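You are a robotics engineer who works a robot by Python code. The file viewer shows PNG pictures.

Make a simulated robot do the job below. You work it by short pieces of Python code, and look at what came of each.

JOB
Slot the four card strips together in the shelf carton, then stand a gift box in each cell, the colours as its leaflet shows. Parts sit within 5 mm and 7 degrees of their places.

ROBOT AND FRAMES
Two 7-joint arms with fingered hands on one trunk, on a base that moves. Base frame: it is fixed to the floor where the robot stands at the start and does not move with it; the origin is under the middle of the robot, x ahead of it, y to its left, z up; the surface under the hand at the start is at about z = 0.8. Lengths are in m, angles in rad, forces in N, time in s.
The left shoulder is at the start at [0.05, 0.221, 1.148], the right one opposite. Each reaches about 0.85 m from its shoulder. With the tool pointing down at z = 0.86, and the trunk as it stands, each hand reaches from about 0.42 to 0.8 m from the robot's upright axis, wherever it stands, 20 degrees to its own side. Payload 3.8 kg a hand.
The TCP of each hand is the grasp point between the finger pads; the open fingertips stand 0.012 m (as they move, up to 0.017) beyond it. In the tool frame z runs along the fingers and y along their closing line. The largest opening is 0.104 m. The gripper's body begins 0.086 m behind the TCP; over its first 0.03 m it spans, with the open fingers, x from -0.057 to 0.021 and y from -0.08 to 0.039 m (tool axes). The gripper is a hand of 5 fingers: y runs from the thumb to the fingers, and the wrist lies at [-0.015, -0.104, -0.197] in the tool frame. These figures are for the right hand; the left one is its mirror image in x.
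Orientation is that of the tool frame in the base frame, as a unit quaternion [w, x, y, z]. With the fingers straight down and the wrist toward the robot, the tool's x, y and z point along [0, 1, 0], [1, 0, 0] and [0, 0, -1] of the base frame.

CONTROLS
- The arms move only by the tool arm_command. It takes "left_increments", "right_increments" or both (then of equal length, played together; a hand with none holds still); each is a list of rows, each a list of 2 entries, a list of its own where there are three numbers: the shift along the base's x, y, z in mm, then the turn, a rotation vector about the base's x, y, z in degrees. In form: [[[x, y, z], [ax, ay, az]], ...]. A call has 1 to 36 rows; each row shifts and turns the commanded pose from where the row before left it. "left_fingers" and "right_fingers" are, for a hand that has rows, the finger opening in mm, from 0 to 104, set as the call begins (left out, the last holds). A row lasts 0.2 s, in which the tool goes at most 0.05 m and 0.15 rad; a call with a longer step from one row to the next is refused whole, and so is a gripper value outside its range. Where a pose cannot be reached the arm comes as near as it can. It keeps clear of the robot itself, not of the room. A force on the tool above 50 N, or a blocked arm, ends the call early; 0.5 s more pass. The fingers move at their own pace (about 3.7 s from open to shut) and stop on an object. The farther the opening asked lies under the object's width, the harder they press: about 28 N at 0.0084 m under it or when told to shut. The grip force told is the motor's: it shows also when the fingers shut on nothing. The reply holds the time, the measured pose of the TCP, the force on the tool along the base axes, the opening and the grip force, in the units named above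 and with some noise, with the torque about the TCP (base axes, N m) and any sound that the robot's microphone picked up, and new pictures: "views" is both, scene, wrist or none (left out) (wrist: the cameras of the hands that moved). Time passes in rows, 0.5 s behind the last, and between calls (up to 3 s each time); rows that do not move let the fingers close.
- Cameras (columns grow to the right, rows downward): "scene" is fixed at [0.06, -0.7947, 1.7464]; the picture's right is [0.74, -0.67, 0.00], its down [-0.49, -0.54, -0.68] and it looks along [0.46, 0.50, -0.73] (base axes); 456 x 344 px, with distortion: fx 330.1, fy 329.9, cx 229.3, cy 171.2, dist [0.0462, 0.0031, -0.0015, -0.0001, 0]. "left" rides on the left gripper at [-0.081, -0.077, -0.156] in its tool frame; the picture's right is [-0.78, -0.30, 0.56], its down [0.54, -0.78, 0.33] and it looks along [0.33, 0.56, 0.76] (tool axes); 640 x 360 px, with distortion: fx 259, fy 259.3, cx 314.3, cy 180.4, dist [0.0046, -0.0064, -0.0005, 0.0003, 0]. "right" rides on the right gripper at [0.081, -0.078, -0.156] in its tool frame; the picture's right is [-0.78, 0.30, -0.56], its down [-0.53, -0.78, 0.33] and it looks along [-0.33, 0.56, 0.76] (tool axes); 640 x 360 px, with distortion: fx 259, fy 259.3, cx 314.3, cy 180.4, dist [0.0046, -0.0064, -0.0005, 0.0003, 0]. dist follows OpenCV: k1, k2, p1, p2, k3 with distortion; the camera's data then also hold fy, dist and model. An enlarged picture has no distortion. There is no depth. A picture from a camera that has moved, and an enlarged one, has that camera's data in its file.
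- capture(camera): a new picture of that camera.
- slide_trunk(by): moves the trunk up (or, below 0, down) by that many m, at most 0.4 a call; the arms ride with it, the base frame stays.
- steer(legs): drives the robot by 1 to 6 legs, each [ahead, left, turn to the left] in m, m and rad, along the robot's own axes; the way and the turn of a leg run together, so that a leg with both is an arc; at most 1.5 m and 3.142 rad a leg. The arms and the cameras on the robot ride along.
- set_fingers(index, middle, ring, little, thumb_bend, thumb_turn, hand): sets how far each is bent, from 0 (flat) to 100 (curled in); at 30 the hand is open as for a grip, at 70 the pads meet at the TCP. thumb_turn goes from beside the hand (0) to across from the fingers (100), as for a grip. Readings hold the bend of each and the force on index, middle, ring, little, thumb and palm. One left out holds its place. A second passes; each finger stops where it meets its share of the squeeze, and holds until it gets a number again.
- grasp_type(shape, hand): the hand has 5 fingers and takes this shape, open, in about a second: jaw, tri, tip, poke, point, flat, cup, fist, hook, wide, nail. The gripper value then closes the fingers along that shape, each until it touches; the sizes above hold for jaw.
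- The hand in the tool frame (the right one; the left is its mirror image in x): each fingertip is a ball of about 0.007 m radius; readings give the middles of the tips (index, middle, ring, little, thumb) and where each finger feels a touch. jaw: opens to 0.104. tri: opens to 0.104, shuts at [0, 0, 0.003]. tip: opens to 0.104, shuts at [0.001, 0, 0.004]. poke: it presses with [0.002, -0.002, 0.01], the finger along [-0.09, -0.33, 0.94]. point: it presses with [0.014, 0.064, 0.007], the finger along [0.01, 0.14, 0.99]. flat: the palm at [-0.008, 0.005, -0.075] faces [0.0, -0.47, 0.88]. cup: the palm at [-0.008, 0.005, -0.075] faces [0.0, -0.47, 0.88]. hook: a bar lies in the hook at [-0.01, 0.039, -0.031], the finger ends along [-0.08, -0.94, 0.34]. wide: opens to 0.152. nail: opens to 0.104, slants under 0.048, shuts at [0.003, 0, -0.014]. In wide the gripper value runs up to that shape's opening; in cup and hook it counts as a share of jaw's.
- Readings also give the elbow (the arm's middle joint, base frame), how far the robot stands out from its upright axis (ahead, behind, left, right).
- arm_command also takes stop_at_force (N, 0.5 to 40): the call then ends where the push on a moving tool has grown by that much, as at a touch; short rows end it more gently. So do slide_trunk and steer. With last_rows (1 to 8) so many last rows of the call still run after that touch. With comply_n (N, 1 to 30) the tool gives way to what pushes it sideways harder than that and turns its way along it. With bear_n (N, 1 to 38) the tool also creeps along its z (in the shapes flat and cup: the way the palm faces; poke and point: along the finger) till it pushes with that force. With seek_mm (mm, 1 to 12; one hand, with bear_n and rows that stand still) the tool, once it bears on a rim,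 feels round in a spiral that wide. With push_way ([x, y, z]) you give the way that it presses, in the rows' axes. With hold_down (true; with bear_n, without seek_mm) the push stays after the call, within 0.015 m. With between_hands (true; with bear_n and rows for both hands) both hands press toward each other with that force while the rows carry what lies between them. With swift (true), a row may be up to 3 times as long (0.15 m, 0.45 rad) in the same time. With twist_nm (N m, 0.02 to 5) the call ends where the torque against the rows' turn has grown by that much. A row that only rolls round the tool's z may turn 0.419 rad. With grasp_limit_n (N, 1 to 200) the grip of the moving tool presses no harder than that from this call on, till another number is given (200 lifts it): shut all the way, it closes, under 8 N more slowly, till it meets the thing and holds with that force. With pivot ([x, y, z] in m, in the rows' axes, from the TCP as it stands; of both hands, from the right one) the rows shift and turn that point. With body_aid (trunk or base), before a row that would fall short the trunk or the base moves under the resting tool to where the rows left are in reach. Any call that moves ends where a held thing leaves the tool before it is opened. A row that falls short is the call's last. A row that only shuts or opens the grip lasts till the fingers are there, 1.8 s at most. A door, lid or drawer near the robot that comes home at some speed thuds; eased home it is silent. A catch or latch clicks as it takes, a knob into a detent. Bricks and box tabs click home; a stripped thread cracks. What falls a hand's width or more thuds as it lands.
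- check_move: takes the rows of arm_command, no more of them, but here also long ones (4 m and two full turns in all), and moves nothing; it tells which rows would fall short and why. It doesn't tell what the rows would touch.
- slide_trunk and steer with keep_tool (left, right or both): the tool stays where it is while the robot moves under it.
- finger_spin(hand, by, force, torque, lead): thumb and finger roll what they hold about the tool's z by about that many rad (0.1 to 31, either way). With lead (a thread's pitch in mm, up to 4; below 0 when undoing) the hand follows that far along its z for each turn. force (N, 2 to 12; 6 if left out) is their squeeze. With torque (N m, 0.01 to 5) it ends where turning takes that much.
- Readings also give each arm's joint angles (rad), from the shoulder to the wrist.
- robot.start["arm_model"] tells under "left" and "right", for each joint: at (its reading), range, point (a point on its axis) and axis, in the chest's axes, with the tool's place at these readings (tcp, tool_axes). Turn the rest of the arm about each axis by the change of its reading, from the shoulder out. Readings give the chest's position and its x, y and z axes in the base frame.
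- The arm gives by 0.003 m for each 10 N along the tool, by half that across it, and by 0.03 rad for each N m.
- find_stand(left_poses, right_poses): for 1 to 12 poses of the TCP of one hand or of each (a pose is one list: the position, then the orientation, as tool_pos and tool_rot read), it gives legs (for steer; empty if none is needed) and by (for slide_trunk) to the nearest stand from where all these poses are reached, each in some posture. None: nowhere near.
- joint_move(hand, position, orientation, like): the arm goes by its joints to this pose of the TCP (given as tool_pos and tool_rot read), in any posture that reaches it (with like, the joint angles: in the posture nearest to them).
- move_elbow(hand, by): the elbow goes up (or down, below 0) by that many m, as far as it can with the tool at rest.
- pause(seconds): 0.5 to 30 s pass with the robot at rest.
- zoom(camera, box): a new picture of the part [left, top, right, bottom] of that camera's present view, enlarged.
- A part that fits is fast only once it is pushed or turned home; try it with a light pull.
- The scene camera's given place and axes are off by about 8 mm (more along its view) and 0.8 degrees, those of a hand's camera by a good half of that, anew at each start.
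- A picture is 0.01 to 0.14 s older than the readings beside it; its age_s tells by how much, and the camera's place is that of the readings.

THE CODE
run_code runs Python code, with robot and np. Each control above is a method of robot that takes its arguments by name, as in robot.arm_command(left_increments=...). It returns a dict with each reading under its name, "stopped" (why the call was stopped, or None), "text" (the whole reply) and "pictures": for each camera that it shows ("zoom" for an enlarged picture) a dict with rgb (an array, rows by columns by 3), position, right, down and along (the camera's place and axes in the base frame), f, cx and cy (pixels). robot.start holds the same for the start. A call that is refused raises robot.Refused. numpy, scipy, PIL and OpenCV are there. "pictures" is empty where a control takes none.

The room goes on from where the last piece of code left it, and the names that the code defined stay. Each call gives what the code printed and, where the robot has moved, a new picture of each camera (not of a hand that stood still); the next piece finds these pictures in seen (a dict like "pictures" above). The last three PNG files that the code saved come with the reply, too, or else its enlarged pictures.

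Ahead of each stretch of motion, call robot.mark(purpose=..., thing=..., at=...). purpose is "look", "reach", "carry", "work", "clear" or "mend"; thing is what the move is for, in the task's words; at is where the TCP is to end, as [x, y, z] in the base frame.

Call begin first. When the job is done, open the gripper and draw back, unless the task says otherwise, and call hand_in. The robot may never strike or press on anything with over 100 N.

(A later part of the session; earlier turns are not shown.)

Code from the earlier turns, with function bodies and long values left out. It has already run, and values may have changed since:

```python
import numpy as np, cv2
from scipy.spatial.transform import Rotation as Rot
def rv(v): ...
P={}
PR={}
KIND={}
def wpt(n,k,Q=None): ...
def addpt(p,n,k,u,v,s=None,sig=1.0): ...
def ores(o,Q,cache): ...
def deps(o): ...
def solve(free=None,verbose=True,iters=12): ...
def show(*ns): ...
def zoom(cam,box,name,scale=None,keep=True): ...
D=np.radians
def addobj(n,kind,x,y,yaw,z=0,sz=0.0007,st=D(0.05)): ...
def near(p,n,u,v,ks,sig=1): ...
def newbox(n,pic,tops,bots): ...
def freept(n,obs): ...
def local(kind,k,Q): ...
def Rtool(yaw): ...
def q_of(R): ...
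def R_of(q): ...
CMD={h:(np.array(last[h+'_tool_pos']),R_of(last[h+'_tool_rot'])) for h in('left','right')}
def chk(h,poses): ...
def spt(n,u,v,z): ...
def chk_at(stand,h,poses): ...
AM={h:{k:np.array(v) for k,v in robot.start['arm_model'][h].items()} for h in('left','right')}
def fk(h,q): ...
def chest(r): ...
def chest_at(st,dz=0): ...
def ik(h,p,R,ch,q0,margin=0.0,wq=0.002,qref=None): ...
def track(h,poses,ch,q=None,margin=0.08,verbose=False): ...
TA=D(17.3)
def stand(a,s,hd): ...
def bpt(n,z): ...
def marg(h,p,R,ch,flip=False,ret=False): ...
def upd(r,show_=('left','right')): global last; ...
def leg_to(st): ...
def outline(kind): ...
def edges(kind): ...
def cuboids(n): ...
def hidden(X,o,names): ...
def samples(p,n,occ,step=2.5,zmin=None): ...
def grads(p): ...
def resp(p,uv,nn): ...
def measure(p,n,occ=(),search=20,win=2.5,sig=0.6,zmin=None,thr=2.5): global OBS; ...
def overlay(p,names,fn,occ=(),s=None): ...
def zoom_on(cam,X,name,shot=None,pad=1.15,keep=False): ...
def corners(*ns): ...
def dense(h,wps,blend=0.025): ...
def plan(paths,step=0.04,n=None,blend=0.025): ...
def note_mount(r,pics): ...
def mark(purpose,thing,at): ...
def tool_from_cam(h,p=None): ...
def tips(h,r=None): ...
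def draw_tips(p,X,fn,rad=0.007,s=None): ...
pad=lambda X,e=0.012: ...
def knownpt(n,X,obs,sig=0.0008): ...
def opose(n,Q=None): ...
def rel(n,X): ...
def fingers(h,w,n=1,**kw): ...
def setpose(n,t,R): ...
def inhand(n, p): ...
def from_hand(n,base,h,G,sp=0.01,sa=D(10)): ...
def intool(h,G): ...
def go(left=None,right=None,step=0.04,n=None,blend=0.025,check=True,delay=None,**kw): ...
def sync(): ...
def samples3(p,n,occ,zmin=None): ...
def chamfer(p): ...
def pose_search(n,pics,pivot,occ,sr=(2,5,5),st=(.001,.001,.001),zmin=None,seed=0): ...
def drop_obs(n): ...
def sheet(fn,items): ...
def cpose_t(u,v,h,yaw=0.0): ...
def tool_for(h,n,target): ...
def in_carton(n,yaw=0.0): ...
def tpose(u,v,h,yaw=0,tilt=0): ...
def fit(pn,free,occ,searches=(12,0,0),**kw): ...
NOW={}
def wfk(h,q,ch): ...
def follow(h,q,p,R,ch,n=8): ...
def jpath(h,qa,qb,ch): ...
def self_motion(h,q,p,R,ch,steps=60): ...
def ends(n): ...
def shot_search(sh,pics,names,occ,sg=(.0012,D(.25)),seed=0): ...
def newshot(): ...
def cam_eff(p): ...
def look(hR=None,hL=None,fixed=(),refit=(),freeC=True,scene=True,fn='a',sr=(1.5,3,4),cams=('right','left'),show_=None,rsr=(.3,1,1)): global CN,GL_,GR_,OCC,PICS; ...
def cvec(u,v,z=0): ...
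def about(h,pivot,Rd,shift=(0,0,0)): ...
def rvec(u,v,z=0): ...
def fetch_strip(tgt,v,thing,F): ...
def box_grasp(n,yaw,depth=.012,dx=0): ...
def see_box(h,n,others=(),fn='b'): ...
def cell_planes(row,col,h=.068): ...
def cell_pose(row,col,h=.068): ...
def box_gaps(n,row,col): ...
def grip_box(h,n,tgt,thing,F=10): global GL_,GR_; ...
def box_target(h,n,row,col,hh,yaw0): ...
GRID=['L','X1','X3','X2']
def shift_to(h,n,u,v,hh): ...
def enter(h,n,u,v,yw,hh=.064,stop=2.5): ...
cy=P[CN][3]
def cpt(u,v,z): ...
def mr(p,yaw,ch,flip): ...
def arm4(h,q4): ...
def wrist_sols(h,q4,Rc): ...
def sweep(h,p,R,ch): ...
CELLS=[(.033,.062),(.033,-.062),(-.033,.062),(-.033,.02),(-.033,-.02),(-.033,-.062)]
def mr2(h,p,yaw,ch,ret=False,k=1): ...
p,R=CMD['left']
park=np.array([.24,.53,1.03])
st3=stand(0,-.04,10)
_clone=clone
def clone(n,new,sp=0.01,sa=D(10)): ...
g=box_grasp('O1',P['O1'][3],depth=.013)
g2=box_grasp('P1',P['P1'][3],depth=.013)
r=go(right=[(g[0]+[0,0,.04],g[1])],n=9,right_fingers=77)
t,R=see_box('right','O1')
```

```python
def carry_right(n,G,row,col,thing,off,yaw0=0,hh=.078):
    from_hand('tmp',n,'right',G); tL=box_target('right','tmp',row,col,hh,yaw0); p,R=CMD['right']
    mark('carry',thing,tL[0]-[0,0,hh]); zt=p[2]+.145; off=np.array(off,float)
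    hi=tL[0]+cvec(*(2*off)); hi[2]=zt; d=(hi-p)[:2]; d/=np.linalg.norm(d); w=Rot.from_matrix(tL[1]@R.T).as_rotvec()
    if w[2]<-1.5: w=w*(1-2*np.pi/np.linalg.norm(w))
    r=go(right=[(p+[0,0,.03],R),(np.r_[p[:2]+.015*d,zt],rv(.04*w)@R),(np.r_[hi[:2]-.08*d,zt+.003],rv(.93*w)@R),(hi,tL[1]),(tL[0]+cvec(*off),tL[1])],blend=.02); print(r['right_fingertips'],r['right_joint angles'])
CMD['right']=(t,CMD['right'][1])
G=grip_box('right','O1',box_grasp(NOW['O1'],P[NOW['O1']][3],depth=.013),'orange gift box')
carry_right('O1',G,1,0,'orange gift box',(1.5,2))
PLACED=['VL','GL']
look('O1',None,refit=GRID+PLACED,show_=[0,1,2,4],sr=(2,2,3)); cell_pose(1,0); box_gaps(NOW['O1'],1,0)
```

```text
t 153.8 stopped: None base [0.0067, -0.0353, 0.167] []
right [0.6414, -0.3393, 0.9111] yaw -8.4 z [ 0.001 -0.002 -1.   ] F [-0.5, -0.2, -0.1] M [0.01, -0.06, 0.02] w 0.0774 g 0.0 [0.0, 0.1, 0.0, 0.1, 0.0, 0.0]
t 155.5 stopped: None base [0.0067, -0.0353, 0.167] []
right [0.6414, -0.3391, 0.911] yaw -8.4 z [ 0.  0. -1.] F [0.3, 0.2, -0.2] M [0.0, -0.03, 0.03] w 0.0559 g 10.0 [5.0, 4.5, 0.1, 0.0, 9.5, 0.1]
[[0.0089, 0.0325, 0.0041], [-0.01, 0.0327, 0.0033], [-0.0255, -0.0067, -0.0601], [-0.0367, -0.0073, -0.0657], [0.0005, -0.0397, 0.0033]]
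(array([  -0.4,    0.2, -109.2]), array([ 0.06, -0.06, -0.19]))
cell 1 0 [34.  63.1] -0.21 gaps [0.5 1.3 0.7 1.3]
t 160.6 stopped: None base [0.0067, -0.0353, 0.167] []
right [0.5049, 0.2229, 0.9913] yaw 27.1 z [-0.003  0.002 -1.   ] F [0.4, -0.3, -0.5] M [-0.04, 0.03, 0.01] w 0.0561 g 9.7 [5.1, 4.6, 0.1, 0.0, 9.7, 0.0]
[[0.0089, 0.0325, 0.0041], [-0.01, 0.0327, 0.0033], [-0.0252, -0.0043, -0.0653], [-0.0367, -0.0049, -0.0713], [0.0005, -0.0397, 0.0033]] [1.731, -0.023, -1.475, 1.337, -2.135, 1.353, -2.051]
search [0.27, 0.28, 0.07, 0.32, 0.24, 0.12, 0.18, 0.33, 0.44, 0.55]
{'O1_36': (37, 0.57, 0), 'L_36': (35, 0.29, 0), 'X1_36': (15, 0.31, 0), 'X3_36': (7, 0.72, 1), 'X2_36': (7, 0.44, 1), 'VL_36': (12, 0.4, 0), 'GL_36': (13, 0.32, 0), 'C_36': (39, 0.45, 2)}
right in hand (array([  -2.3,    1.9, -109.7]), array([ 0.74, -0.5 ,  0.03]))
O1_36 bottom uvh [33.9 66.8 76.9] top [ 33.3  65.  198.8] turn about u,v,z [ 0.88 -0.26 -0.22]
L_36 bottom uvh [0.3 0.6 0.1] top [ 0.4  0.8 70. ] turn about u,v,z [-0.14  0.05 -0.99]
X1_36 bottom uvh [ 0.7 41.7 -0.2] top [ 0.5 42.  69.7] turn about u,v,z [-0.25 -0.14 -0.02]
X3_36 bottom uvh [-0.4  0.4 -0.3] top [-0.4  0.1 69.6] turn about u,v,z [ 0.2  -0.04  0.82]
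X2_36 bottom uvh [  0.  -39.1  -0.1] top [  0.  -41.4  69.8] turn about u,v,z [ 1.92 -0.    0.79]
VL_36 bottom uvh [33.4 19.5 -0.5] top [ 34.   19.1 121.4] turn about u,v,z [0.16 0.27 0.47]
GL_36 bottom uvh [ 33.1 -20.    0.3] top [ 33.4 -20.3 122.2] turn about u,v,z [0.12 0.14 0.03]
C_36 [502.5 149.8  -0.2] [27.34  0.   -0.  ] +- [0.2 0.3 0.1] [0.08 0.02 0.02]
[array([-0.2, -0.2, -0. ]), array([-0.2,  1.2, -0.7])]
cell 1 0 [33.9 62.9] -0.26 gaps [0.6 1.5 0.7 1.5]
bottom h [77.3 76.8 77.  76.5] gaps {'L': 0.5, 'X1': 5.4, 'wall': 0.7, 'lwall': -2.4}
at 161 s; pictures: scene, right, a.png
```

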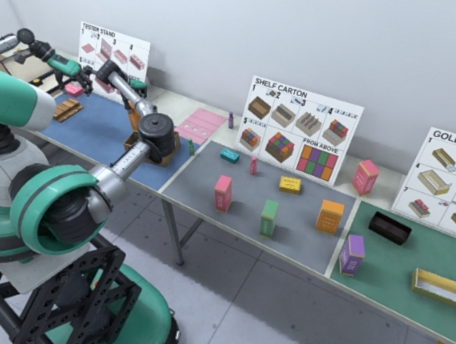

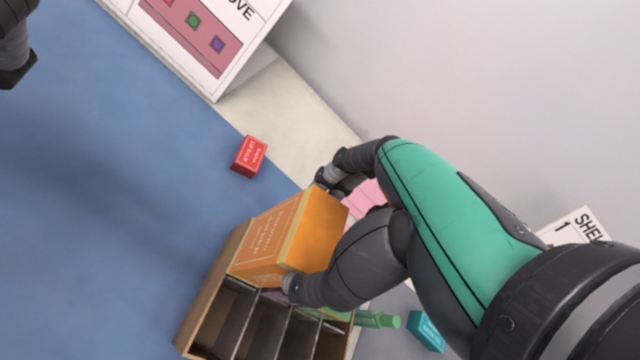

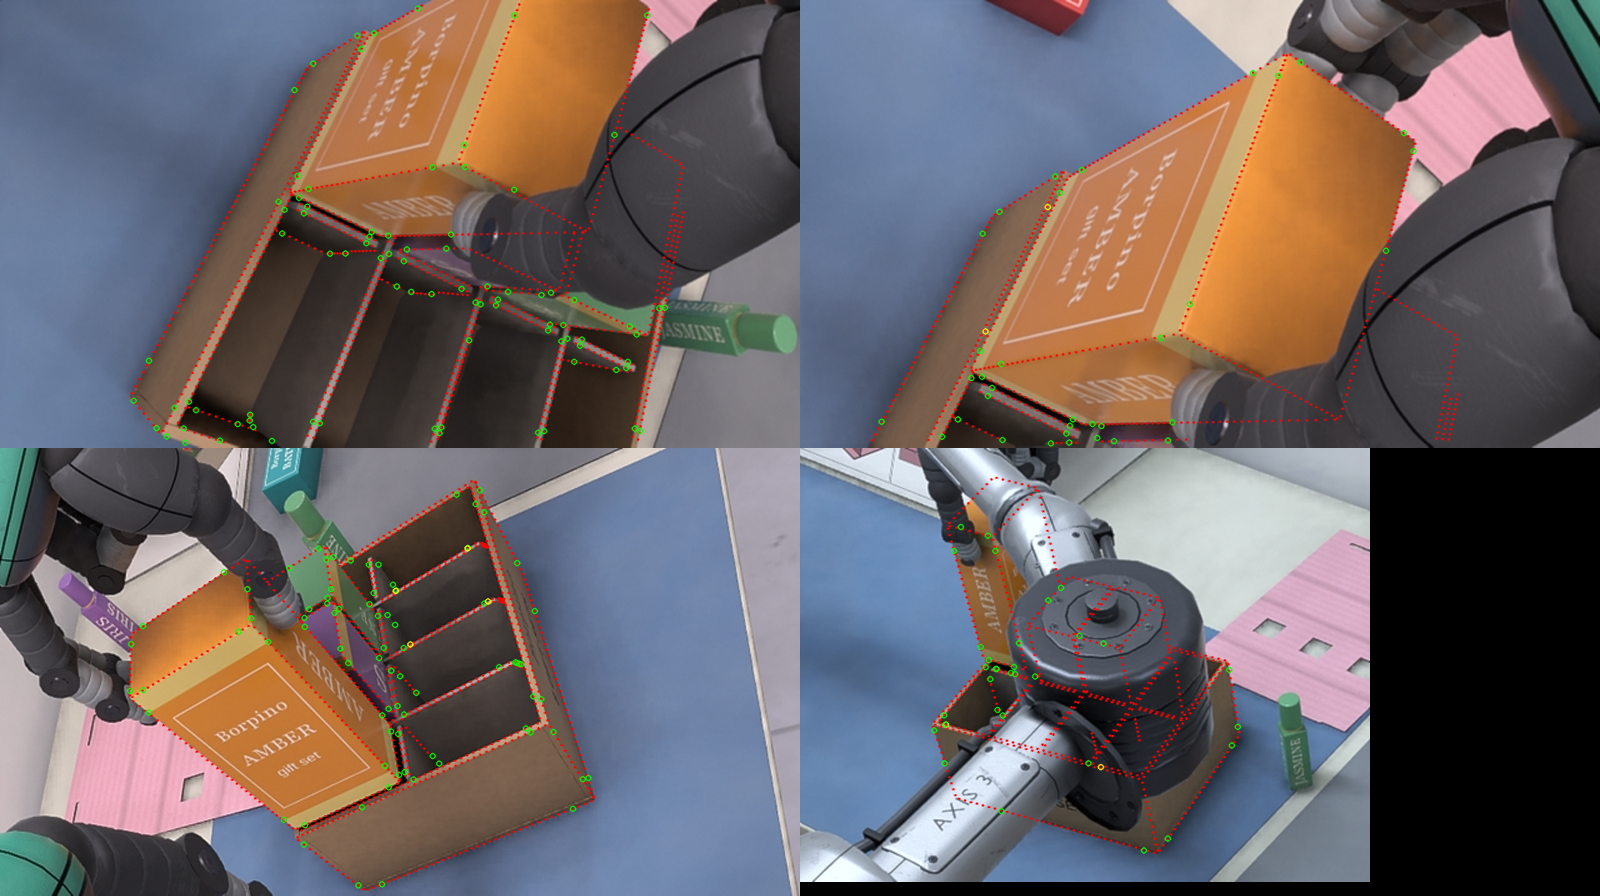

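```python
r=go(right=[tool_for('right',NOW['O1'],tpose(.0339,.0629,.0735,-.26))],n=3)
for b in('X2','X3'): NOW[b]=b+'_32'
NOW['VL']='VL_34'; NOW['GL']='GL_34'
look('O1',None,refit=GRID+PLACED,show_=[0,2],sr=(1,1,1),scene=False); cell_pose(1,0); box_gaps(NOW['O1'],1,0)
```

```text
t 161.6 stopped: None base [0.0067, -0.0353, 0.167] []
right [0.5067, 0.2211, 0.989] yaw 27.1 z [ 0.003 -0.018 -1.   ] F [0.5, 0.0, -0.6] M [0.03, 0.01, 0.02] w 0.0561 g 9.5 [5.1, 4.5, 0.0, 0.0, 9.6, 0.1]
search [0.16, 0.16, 0.05, 0.31, 0.12, 0.07, 0.08, 0.11, 0.25, 0.44]
{'O1_37': (33, 0.53, 1), 'L_37': (39, 0.27, 0), 'X1_37': (17, 0.23, 0), 'X3_37': (10, 0.79, 1), 'X2_37': (9, 0.58, 1), 'VL_37': (11, 0.37, 0), 'GL_37': (12, 0.26, 0), 'C_37': (35, 0.44, 1)}
right in hand (array([  -2.3,    2. , -109.7]), array([ 0.8 , -0.54, -0.01]))
O1_37 bottom uvh [34.1 61.6 73.9] top [ 33.7  62.1 195.8] turn about u,v,z [-0.21 -0.21 -0.26]
L_37 bottom uvh [0.4 0.6 0.2] top [ 0.3  0.5 70. ] turn about u,v,z [ 0.11 -0.02 -0.92]
X1_37 bottom uvh [ 0.7 41.7  0.1] top [ 0.6 42.1 70. ] turn about u,v,z [-0.38 -0.11 -0.1 ]
X3_37 bottom uvh [-0.4  0.4 -0. ] top [-0.2  0.3 69.9] turn about u,v,z [0.09 0.12 0.67]
X2_37 bottom uvh [ -0.6 -39.7   0.1] top [ -0.8 -41.3  69.9] turn about u,v,z [ 1.28 -0.14  0.86]
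VL_37 bottom uvh [33.6 19.7  0.1] top [ 33.7  19.9 122.1] turn about u,v,z [-0.06  0.05  0.64]
GL_37 bottom uvh [ 33.2 -20.3   0.1] top [ 33.4 -20.6 122.1] turn about u,v,z [0.14 0.1  0.09]
C_37 [503.3 148.9  -0.2] [27.41  0.    0.  ] +- [0.5 0.5 0.1] [0.09 0.02 0.02]
[array([ 1. , -1. , -1.2]), array([ 0.2,  0.1, -0.1])]
cell 1 0 [33.9 62.9] -0.25 gaps [0.6 1.5 0.8 1.5]
bottom h [73.9 74.1 73.7 73.9] gaps {'L': 0.9, 'X1': 0.2, 'wall': 0.5, 'lwall': 2.8}
at 162 s; pictures: scene, right, a.png
```

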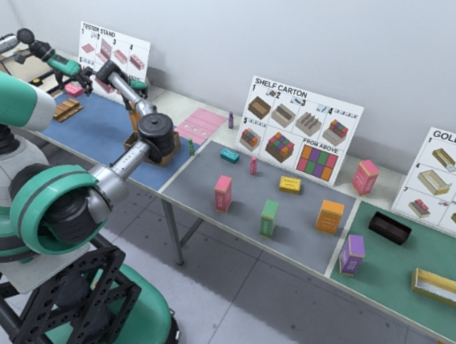

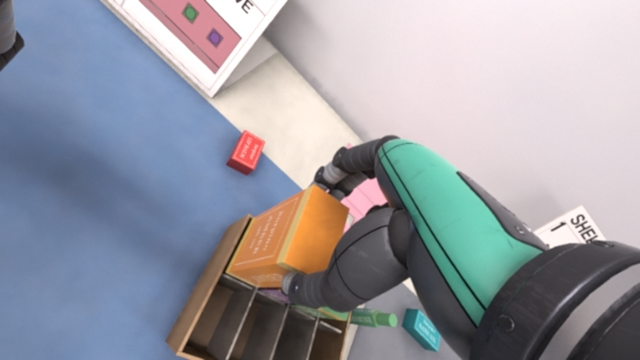

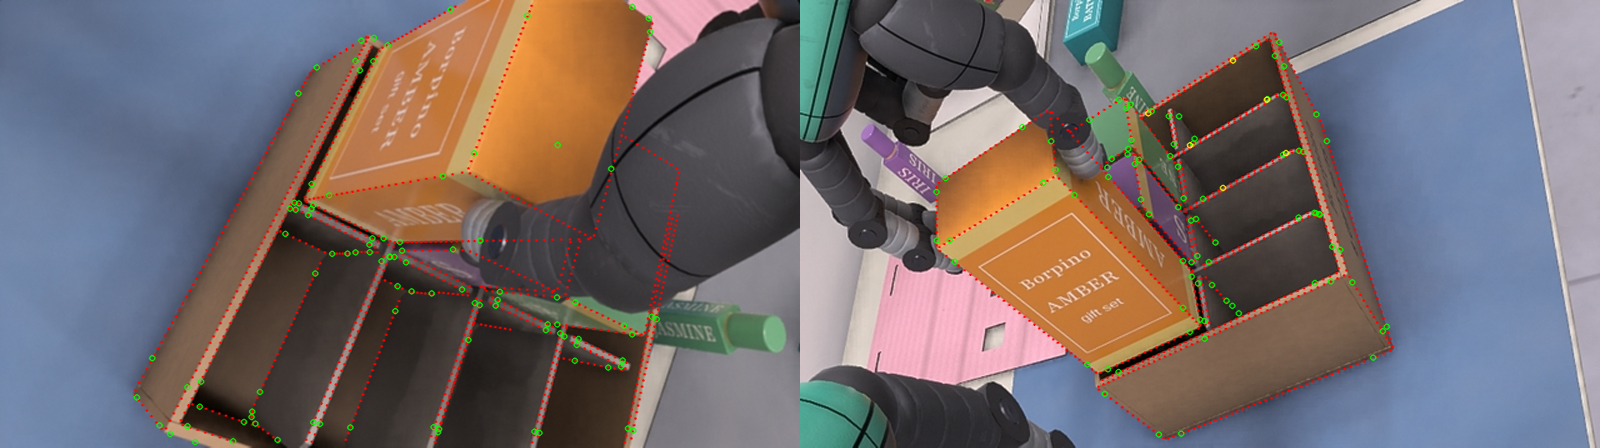

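```python
def lower(h,du,dv,h0,h1=0.3,du2=0,dv2=0,stop=2.5):
    p,R=CMD[h]; r=go(**{h:[(p+cvec(du,dv,min(72.5-h0,-.5)),R),(p+cvec(du,dv,64-h0),R)]},n=6,blend=.001,stop_at_force=stop)
    if r['stopped'] is None:
        p,R=CMD[h]; r=go(**{h:[(p+cvec(du2,dv2,h1-64),R)]},step=.005,stop_at_force=3)
    return r
r=lower('right',-.2,1.0,73.9,du2=-.3)
look('O1',None,refit=GRID+PLACED,show_=[0,2],sr=(1,1,1),scene=False); box_gaps(NOW['O1'],1,0)
```

```text
t 163.2 stopped: None base [0.0067, -0.0353, 0.167] []
right [0.5057, 0.223, 0.978] yaw 27.1 z [ 0.003 -0.018 -1.   ] F [0.7, -0.4, -0.3] M [-0.01, 0.02, -0.02] w 0.0561 g 10.0 [5.0, 4.6, 0.0, 0.0, 9.6, 0.0]
t 166.6 stopped: None base [0.0067, -0.0353, 0.167] []
right [0.5056, 0.2214, 0.9133] yaw 27.1 z [ 0.003 -0.018 -1.   ] F [0.2, 0.3, 0.8] M [0.02, -0.03, 0.02] w 0.0554 g 9.8 [5.2, 5.0, 0.1, 0.0, 9.6, 0.0]
search [0.13, 0.04, 0.07, 0.34, 0.23, 0.09, 0.09, 0.12, 0.71, 0.59]
{'O1_38': (23, 0.82, 0), 'L_38': (19, 0.22, 0), 'X1_38': (13, 0.31, 0), 'X3_38': (9, 0.4, 0), 'X2_38': (4, 0.63, 1), 'VL_38': (8, 0.32, 0), 'GL_38': (7, 0.33, 0), 'C_38': (30, 0.34, 0)}
right in hand (array([  -3.9,    0.3, -109.2]), array([-0.14,  0.15,  0.56]))
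O1_38 bottom uvh [32.3 61.3  0.7] top [ 33.1  63.9 122.6] turn about u,v,z [-1.19  0.36  0.29]
L_38 bottom uvh [ 1.   0.2 -0.9] top [ 0.5  0.1 69. ] turn about u,v,z [ 0.11 -0.38 -0.82]
X1_38 bottom uvh [ 0.9 41.4  0.1] top [ 0.5 42.5 70. ] turn about u,v,z [-0.88 -0.28 -0.1 ]
X3_38 bottom uvh [-0.2  0.4 -0.1] top [-0.1  0.4 69.8] turn about u,v,z [-0.01  0.1   0.77]
X2_38 bottom uvh [ -0.2 -39.8   0.4] top [ -0.2 -40.8  70.3] turn about u,v,z [0.86 0.04 1.14]
VL_38 bottom uvh [33.9 19.4  0.1] top [ 33.9  19.3 122.1] turn about u,v,z [ 0.02 -0.02  0.58]
GL_38 bottom uvh [ 33.  -20.6   0.2] top [ 33.5 -20.5 122.1] turn about u,v,z [-0.07  0.23  0.06]
C_38 [502.6 149.6  -0.2] [27.46 -0.    0.  ] +- [0.5 0.5 0.1] [0.09 0.02 0.02]
[array([ 0.4, -0.2,  0.5]), array([ 0. ,  0.2, -0.6])]
bottom h [0.1 0.9 0.5 1.3] gaps {'L': -1.5, 'X1': 0.5, 'wall': 2.3, 'lwall': 3.1}
at 167 s; pictures: scene, right, a.png
```

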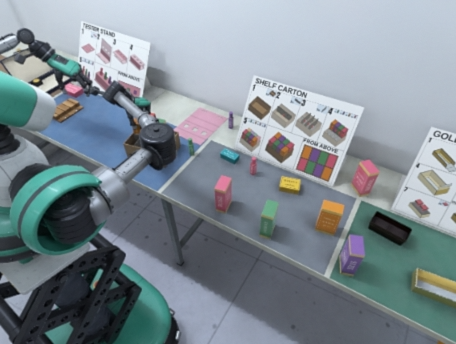

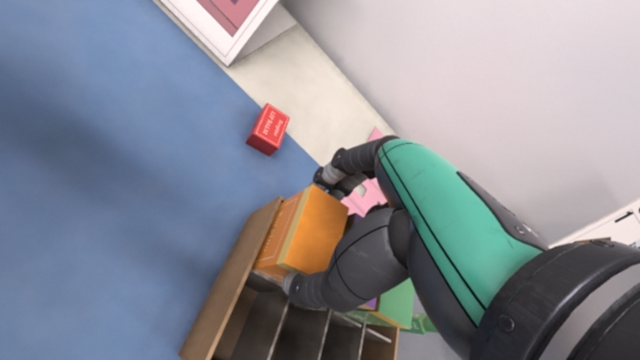

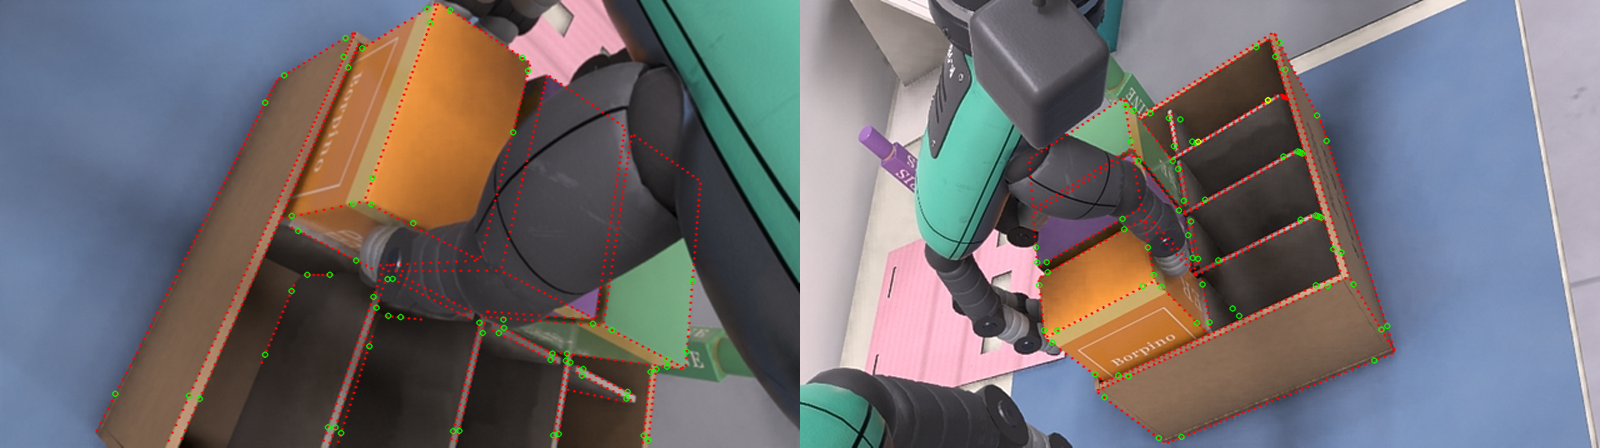

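```python
p,R=CMD['right']; mark('clear','orange gift box',p+[0,0,.05])
r=go(right=[(p+cvec(.5,-1,-.3),R)],n=2,right_fingers=77)
g=box_grasp('P1',P['P1'][3],depth=.013); mark('reach','pink gift box',g[0])
print(robot.check_move(**plan({'right':[(p+[0,0,.06],R),(g[0]+[0,0,.065],g[1]),g]}))['text'][:200])
r=go(right=[(p+[0,0,.06],R),(g[0]+[0,0,.065],g[1]),(g[0]+[0,0,.04],g[1])],blend=.03); print(r['right_joint angles'])
t,R=see_box('right','P1'); print(rel(NOW['P1'],tips('right')))
for b in GRID: NOW[b]=b+'_32'
PLACED=['VL','GL','O1']; look(None,None,refit=GRID+PLACED,cams=('left',))
```

```text
t 168.3 stopped: None base [0.0067, -0.0353, 0.167] []
right [0.5067, 0.2219, 0.9155] yaw 27.2 z [ 0.002 -0.02  -1.   ] F [-0.8, -0.1, -0.2] M [0.01, 0.01, 0.01] w 0.0797 g 0.0 [0.0, 0.0, 0.0, 0.0, 0.1, 0.0]
every row is in reach
right fingertips at the last pose, as now bent (base frame): [[0.564, -0.223, 0.906], [0.572, -0.239, 0.907], [0.532, -0.277, 0.967], [0.536, -0.289, 0.973], [0.485, -0.273, 0.90
t 172.5 stopped: None base [0.0067, -0.0353, 0.167] []
right [0.5274, -0.2502, 0.9508] yaw 27.1 z [ 0.002 -0.008 -1.   ] F [-0.2, 0.0, -0.3] M [0.01, -0.01, 0.02] w 0.0797 g 0.1 [0.1, 0.0, 0.1, 0.0, 0.1, 0.1]
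[1.534, 1.506, -1.396, 2.133, -1.819, 0.972, -2.751]
0.11
{'P1_39': (9, 0.29, 0)}
P1 [ 525.5 -252.2   -0. ] [27.05 -0.01 -0.  ] +- [0.7 0.8 0.3] [0.25 0.05 0.05]
P1_39 [ 525.6 -252.6   -0. ] [26.88 -0.    0.  ] +- [0.7 0.7 0.4] [0.18 0.03 0.03]
shot90 [-0.2 -0.1  0.1] [ 0.01  0.05 -0.04] +- [0.6 0.7 0.6] [0.08 0.09 0.1 ]
tcp in box [  3.    0.2 148.9] cmd [  0.5   0.4 148.9]
[[ 49.3   9.5 143.4]
 [ 48.4  -8.5 145.8]
 [-44.    0.  145.4]]
search [0.15, 0.04, 0.15, 0.02, 0.09, 0.14, 0.07, 0.15, 0.09]
{'L_40': (19, 1.38, 3), 'X1_40': (7, 0.58, 1), 'X3_40': (6, 0.97, 1), 'X2_40': (6, 0.69, 2), 'VL_40': (11, 0.37, 0), 'GL_40': (11, 0.21, 0), 'O1_40': (13, 0.45, 0), 'C_40': (20, 0.33, 0)}
L_40 bottom uvh [ 0.   0.2 -0.5] top [ 0.8  0.4 69.4] turn about u,v,z [-0.16  0.67 -0.28]
X1_40 bottom uvh [ 0.2 41.5  0.3] top [ 0.4 42.4 70.2] turn about u,v,z [-0.73  0.13 -0.22]
X3_40 bottom uvh [-0.2  1.   0.2] top [ 0.1 -0.  70.1] turn about u,v,z [0.85 0.18 0.47]
X2_40 bottom uvh [ -0.6 -41.1   0.3] top [ -0.5 -41.2  70.2] turn about u,v,z [0.07 0.15 0.56]
VL_40 bottom uvh [33.9 20.3  0.5] top [ 33.4  20.2 122.4] turn about u,v,z [ 0.02 -0.22  0.66]
GL_40 bottom uvh [ 33.5 -20.    0.5] top [ 33.2 -20.2 122.4] turn about u,v,z [ 0.06 -0.1   0.04]
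O1_40 bottom uvh [33.4 61.   0.4] top [ 32.9  61.9 122.3] turn about u,v,z [-0.41 -0.24 -0.3 ]
C_40 [502.2 149.6  -0.2] [27.39  0.    0.  ] +- [0.2 0.2 0.1] [0.09 0.02 0.02]
[array([ 0.1,  0.3, -0.5])]
at 173 s; pictures: scene, right, b.png, a.png
```

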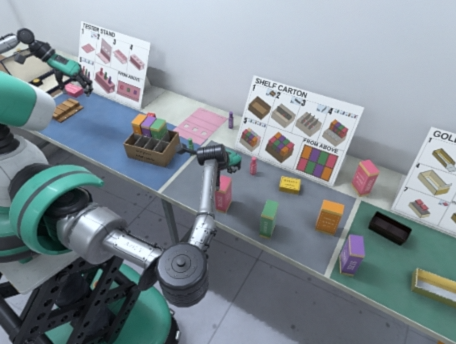

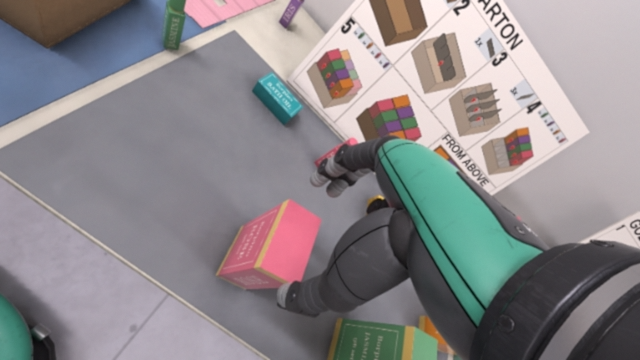

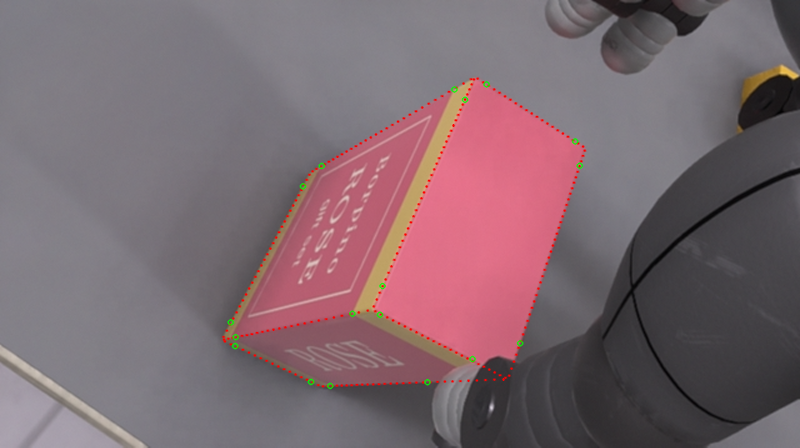

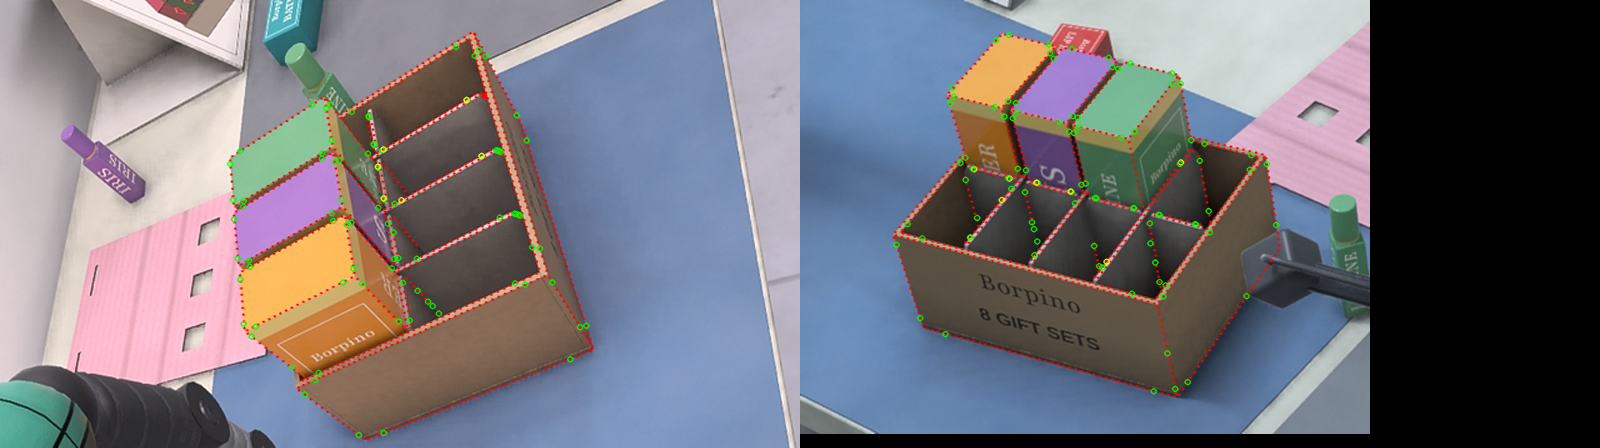

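```python
for b in GRID: NOW[b]=b+'_32'
CMD['right']=(t,R)
G=grip_box('right','P1',box_grasp(NOW['P1'],P[NOW['P1']][3],depth=.013),'pink gift box')
carry_right('P1',G,1,3,'pink gift box',(1.5,-2))
look('P1',None,refit=GRID+PLACED,show_=[0,1,2,4],sr=(2,2,3)); cell_pose(1,3); box_gaps(NOW['P1'],1,3)
```

```text
t 173.7 stopped: None base [0.0067, -0.0353, 0.167] []
right [0.5251, -0.2522, 0.9102] yaw 26.7 z [ 0.003  0.005 -1.   ] F [1.1, -1.0, 0.2] M [0.0, -0.02, -0.02] w 0.0797 g 0.0 [0.0, 0.0, 0.1, 0.0, 0.1, 0.0]
t 175.8 stopped: None base [0.0067, -0.0353, 0.167] []
right [0.525, -0.2522, 0.9101] yaw 26.6 z [ 0.003  0.005 -1.   ] F [0.1, 0.0, -0.4] M [0.01, -0.05, 0.01] w 0.0559 g 10.6 [4.7, 4.6, 0.1, 0.1, 9.4, 0.0]
[[0.0081, 0.0341, 0.0036], [-0.0086, 0.0342, 0.004], [-0.0243, -0.007, -0.0599], [-0.0358, -0.0081, -0.0663], [-0.0002, -0.0378, 0.0033]]
(array([   0.7,   -0.4, -109.1]), array([-0.13,  0.17,  0.27]))
cell 1 3 [ 33.  -62.4] 0.04 gaps [1.5 1.9 1.7 2.2]
t 179.7 stopped: None base [0.0067, -0.0353, 0.167] []
right [0.5608, 0.1071, 0.9919] yaw 27.1 z [-0.002  0.004 -1.   ] F [-0.5, 0.7, -1.5] M [-0.02, 0.0, 0.0] w 0.0549 g 10.1 [4.8, 5.1, 0.0, 0.0, 9.8, 0.0]
[[0.0082, 0.0331, 0.0044], [-0.0091, 0.0327, 0.0043], [-0.0246, -0.0036, -0.0651], [-0.0372, -0.0062, -0.0715], [-0.0002, -0.0378, 0.0033]] [1.73, 0.349, -1.485, 1.569, -2.072, 1.274, -2.168]
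search [0.31, 0.1, 0.05, 0.34, 0.18, 0.08, 0.08, 0.12, 0.12, 0.15, 0.09]
{'P1_41': (37, 1.06, 0), 'L_41': (43, 0.34, 2), 'X1_41': (9, 0.48, 1), 'X3_41': (12, 0.37, 0), 'X2_41': (14, 0.39, 1), 'VL_41': (26, 0.49, 0), 'GL_41': (29, 0.49, 0), 'O1_41': (20, 0.38, 0), 'C_41': (29, 0.24, 0)}
right in hand (array([  -2.6,   -0.9, -110. ]), array([-0.15,  0.2 , -0.6 ]))
P1_41 bottom uvh [ 30.  -64.2  77.3] top [ 30.3 -64.2 199.2] turn about u,v,z [ 0.03  0.15 -0.82]
L_41 bottom uvh [0.1 0.1 0.1] top [ 0.   0.2 69.9] turn about u,v,z [-0.12 -0.02 -0.73]
X1_41 bottom uvh [ 0.3 43.6  0.3] top [ 0.5 42.1 70.2] turn about u,v,z [ 1.16  0.18 -0.27]
X3_41 bottom uvh [ 0.   0.4 -0.1] top [ 0.1  0.2 69.8] turn about u,v,z [0.14 0.04 0.46]
X2_41 bottom uvh [ -0.4 -41.2  -0. ] top [ -0.3 -41.4  69.9] turn about u,v,z [0.16 0.05 0.62]
VL_41 bottom uvh [34.2 19.8  0.5] top [ 33.4  20.2 122.4] turn about u,v,z [-0.18 -0.38  0.73]
GL_41 bottom uvh [ 33.5 -20.7   0.5] top [ 33.3 -20.1 122.4] turn about u,v,z [-0.27 -0.12 -0.03]
O1_41 bottom uvh [33.7 61.4  0.6] top [ 32.9  61.8 122.5] turn about u,v,z [-0.22 -0.35 -0.23]
C_41 [502.2 149.6  -0.2] [27.45  0.    0.  ] +- [0.2 0.2 0.1] [0.08 0.02 0.02]
[array([-0.1, -0.7, -0. ]), array([ 0.2,  0.3, -0.6])]
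cell 1 3 [ 32.8 -62.5] 0.1 gaps [1.7 1.9 1.8 2. ]
bottom h [77.2 77.2 77.4 77.3] gaps {'L': -0.9, 'X2': 3.0, 'wall': 4.4, 'rwall': -0.0}
at 180 s; pictures: scene, right, a.png
```

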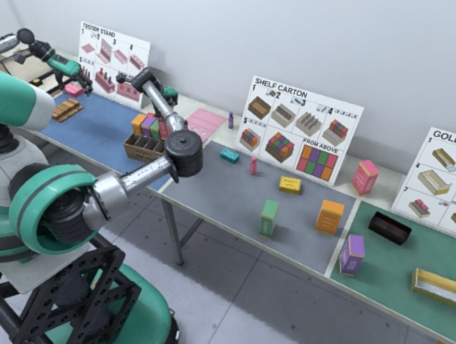

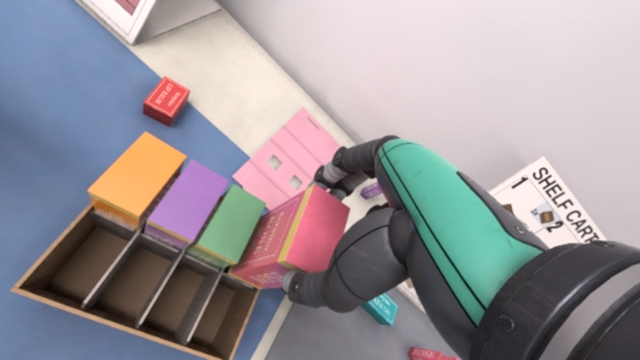

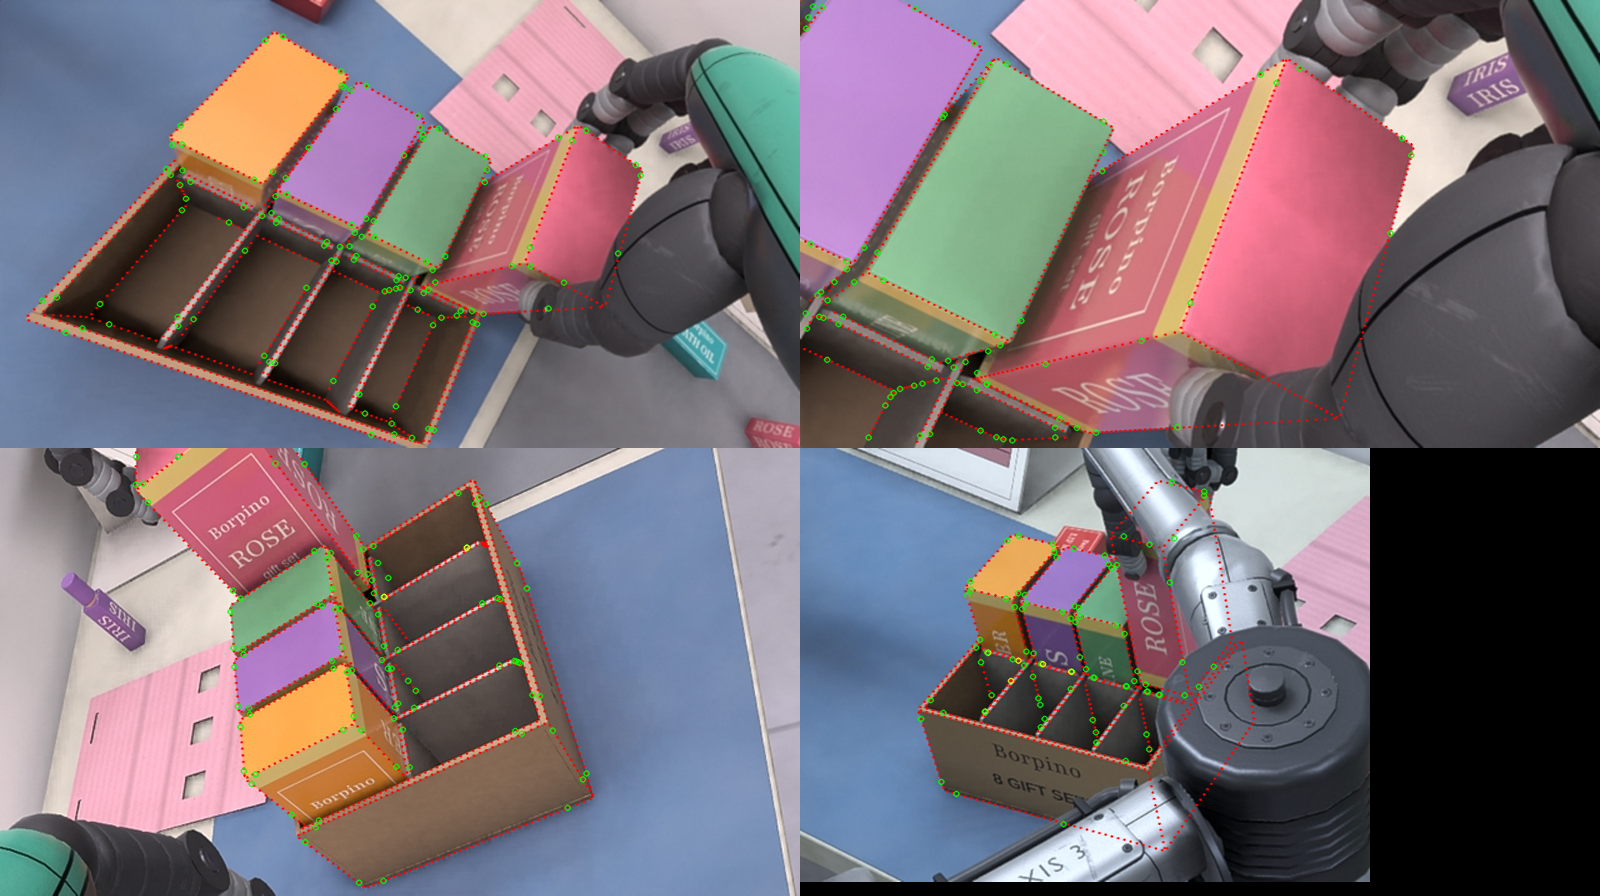

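```python
r=enter('right',NOW['P1'],.0330,-.0625,0.1)
if r['stopped'] is None:
    p,R=CMD['right']; r=go(right=[(p+cvec(0,0,-63.7),R)],step=.005,stop_at_force=3)
NOW['X1']='X1_40'
look('P1',None,refit=GRID+PLACED,show_=[0,2],sr=(1,1,1),scene=False); box_gaps(NOW['P1'],1,3)
```

```text
t 181.5 stopped: None base [0.0067, -0.0353, 0.167] []
right [0.5632, 0.1098, 0.9785] yaw 28.2 z [ 0.002  0.008 -1.   ] F [0.0, -0.4, -1.2] M [0.04, 0.02, -0.02] w 0.0552 g 9.8 [4.7, 5.4, 0.0, 0.0, 10.0, 0.0]
t 184.8 stopped: None base [0.0067, -0.0353, 0.167] []
right [0.5641, 0.11, 0.9157] yaw 28.2 z [ 0.002  0.008 -1.   ] F [0.6, 0.6, -0.4] M [-0.01, 0.02, 0.03] w 0.0552 g 10.4 [4.7, 5.3, 0.0, 0.0, 10.0, 0.0]
search [0.22, 0.17, 0.05, 0.37, 0.17, 0.11, 0.09, 0.09, 0.17, 0.18, 0.09]
{'P1_42': (20, 1.0, 0), 'L_42': (39, 0.3, 0), 'X1_42': (9, 0.57, 0), 'X3_42': (11, 0.27, 0), 'X2_42': (13, 0.36, 1), 'VL_42': (20, 0.63, 1), 'GL_42': (24, 0.52, 0), 'O1_42': (17, 0.48, 0), 'C_42': (26, 0.37, 0)}
right in hand (array([  -3.9,   -2.2, -109.9]), array([-0.9 ,  0.9 , -0.79]))
P1_42 bottom uvh [ 33.1 -64.4  -0. ] top [ 34.  -63.1 121.9] turn about u,v,z [-0.62  0.42 -0.13]
L_42 bottom uvh [0.  0.2 0.8] top [-0.2  0.2 70.7] turn about u,v,z [-0.07 -0.21 -0.75]
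X1_42 bottom uvh [ 0.6 44.   0.1] top [ 0.5 42.2 70. ] turn about u,v,z [ 1.51 -0.05 -0.22]
X3_42 bottom uvh [-0.1  0.2 -0.2] top [ 0.1  0.1 69.7] turn about u,v,z [0.05 0.13 0.44]
X2_42 bottom uvh [ -0.5 -41.3  -0.3] top [ -0.2 -41.5  69.6] turn about u,v,z [0.2  0.32 0.52]
VL_42 bottom uvh [34.  19.5  0.3] top [ 33.4  20.1 122.2] turn about u,v,z [-0.26 -0.29  0.7 ]
GL_42 bottom uvh [ 33.9 -20.8   0.3] top [ 33.2 -20.2 122.2] turn about u,v,z [-0.25 -0.32  0.01]
O1_42 bottom uvh [33.6 61.2  0.4] top [ 32.9  61.8 122.3] turn about u,v,z [-0.29 -0.34 -0.28]
C_42 [502.8 149.4  -0.3] [27.52  0.    0.  ] +- [0.4 0.4 0.1] [0.09 0.02 0.02]
[array([ 0.7, -0.9,  0.1]), array([-0. ,  0.1, -0.1])]
bottom h [-0.4 -0.   0.   0.4] gaps {'L': 2.0, 'X2': 3.8, 'wall': 1.6, 'rwall': 0.1}
at 185 s; pictures: scene, right, a.png
```

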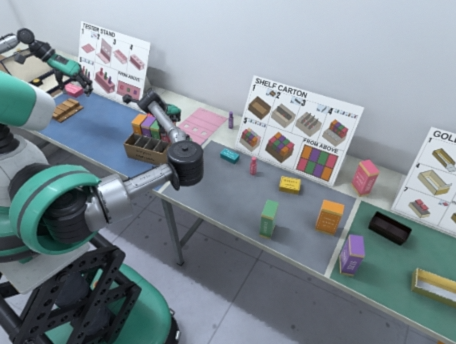

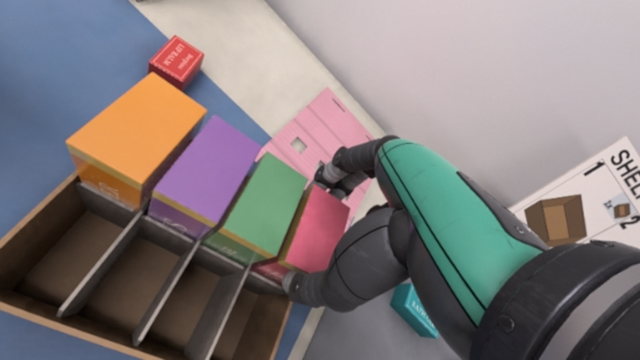

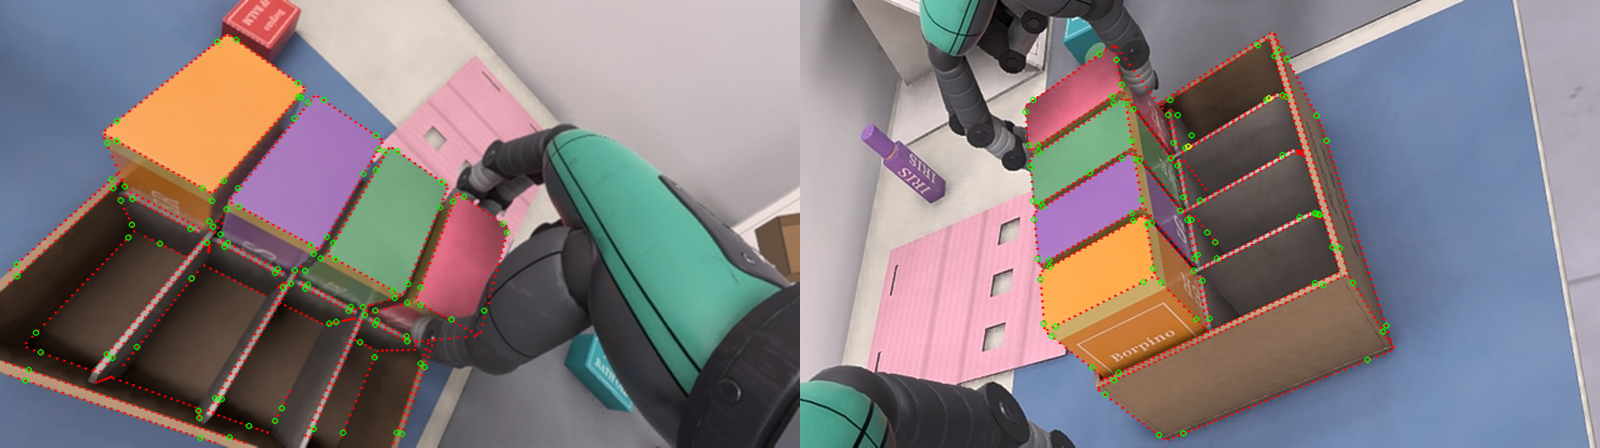

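```python
p,R=CMD['right']; mark('clear','pink gift box',p+[0,0,.05])
r=go(right=[(p+cvec(0,0,0),R)],n=1,right_fingers=77)
g=box_grasp('O2',P['O2'][3],depth=.005); mark('reach','orange gift box',g[0])
print(robot.check_move(**plan({'right':[(p+[0,0,.06],R),(g[0]+[0,0,.065],g[1]),g,(g[0]+[0,0,.14],g[1])]}))['text'][:200])
r=go(right=[(p+[0,0,.06],R),(g[0]+[0,0,.06],g[1]),(g[0]+[0,0,.033],g[1])],blend=.03); print(r['right_joint angles'],r['right_elbow'])
t,R=see_box('right','O2'); print(rel(NOW['O2'],tips('right')))
NOW['X1']='X1_40'; PLACED=['VL','GL','O1','P1']; keep=dict(NOW); look(None,None,refit=GRID+PLACED,cams=('left',))
for b in GRID: NOW[b]=keep[b]
```

```text
t 186.3 stopped: None base [0.0067, -0.0353, 0.167] []
right [0.5641, 0.1102, 0.9153] yaw 28.2 z [ 0.002  0.008 -1.   ] F [0.8, -0.5, 0.5] M [-0.01, 0.0, -0.01] w 0.0777 g 0.1 [0.0, 0.1, 0.0, 0.0, 0.1, 0.0]
every row is in reach
right fingertips at the last pose, as now bent (base frame): [[0.738, -0.59, 1.054], [0.721, -0.598, 1.054], [0.683, -0.559, 1.115], [0.672, -0.563, 1.122], [0.687, -0.512, 1.055
t 191.0 stopped: None base [0.0067, -0.0353, 0.167] []
right [0.708, -0.5549, 0.9505] yaw -62.7 z [ 0.005  0.005 -1.   ] F [0.9, -0.6, 0.4] M [-0.01, 0.02, 0.03] w 0.0778 g 0.1 [0.0, 0.0, 0.0, 0.0, 0.0, 0.1]
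[1.682, 0.974, -1.508, 0.796, -2.189, 1.295, -1.979] [0.3205, -0.4345, 1.1453]
0.09
{'O2_43': (9, 0.42, 0)}
O2 [ 708.7 -552.2    0.2] [-62.54   0.     0.  ] +- [1.1 1.2 0.6] [0.44 0.05 0.05]
O2_43 [ 709.  -553.3    0.5] [-62.77   0.01   0.01] +- [0.7 0.7 0.4] [0.18 0.03 0.03]
shot96 [-1.   0.8  0.8] [-0.03  0.01 -0.03] +- [0.6 0.7 0.6] [0.08 0.08 0.1 ]
tcp in box [  0.2  -1.8 149.3] cmd [ -0.6   0.3 149.4]
[[ 46.5   7.4 146.5]
 [ 46.2 -10.3 147.1]
 [-46.2  -2.2 147.6]]
search [0.13, 0.03, 0.17, 0.04, 0.11, 0.12, 0.07, 0.07, 0.09, 0.1]
{'L_44': (19, 0.87, 3), 'X1_44': (7, 0.4, 1), 'X3_44': (3, 0.31, 0), 'X2_44': (5, 0.87, 1), 'VL_44': (11, 0.42, 0), 'GL_44': (12, 0.58, 1), 'O1_44': (13, 0.35, 0), 'P1_44': (13, 0.4, 0), 'C_44': (19, 0.31, 0)}
L_44 bottom uvh [-0.   0.2 -0.8] top [ 0.9  0.1 69.1] turn about u,v,z [ 0.04  0.75 -0.2 ]
X1_44 bottom uvh [ 0.2 41.6  0.2] top [ 0.5 42.3 70.1] turn about u,v,z [-0.55  0.24 -0.28]
X3_44 bottom uvh [-0.5  0.2 -0. ] top [-0.3  0.4 69.9] turn about u,v,z [-0.16  0.12  0.49]
X2_44 bottom uvh [ -0.3 -41.6   0.2] top [ -0.3 -41.6  70.1] turn about u,v,z [-0.07 -0.02  0.66]
VL_44 bottom uvh [33.7 20.   0.5] top [ 33.4  20.1 122.4] turn about u,v,z [-0.06 -0.14  0.61]
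GL_44 bottom uvh [ 34.4 -20.5   0.5] top [ 33.3 -20.3 122.4] turn about u,v,z [-0.12 -0.51 -0.37]
O1_44 bottom uvh [33.6 60.9  0.5] top [ 32.9  61.8 122.4] turn about u,v,z [-0.39 -0.33 -0.35]
P1_44 bottom uvh [ 34.4 -63.3   0.4] top [ 33.9 -62.8 122.4] turn about u,v,z [-0.2  -0.24  1.03]
C_44 [502.4 149.7  -0.2] [27.53  0.    0.  ] +- [0.2 0.2 0.1] [0.09 0.02 0.02]
[array([ 0.2,  0.2, -0.6])]
at 191 s; pictures: scene, right, b.png, a.png
```

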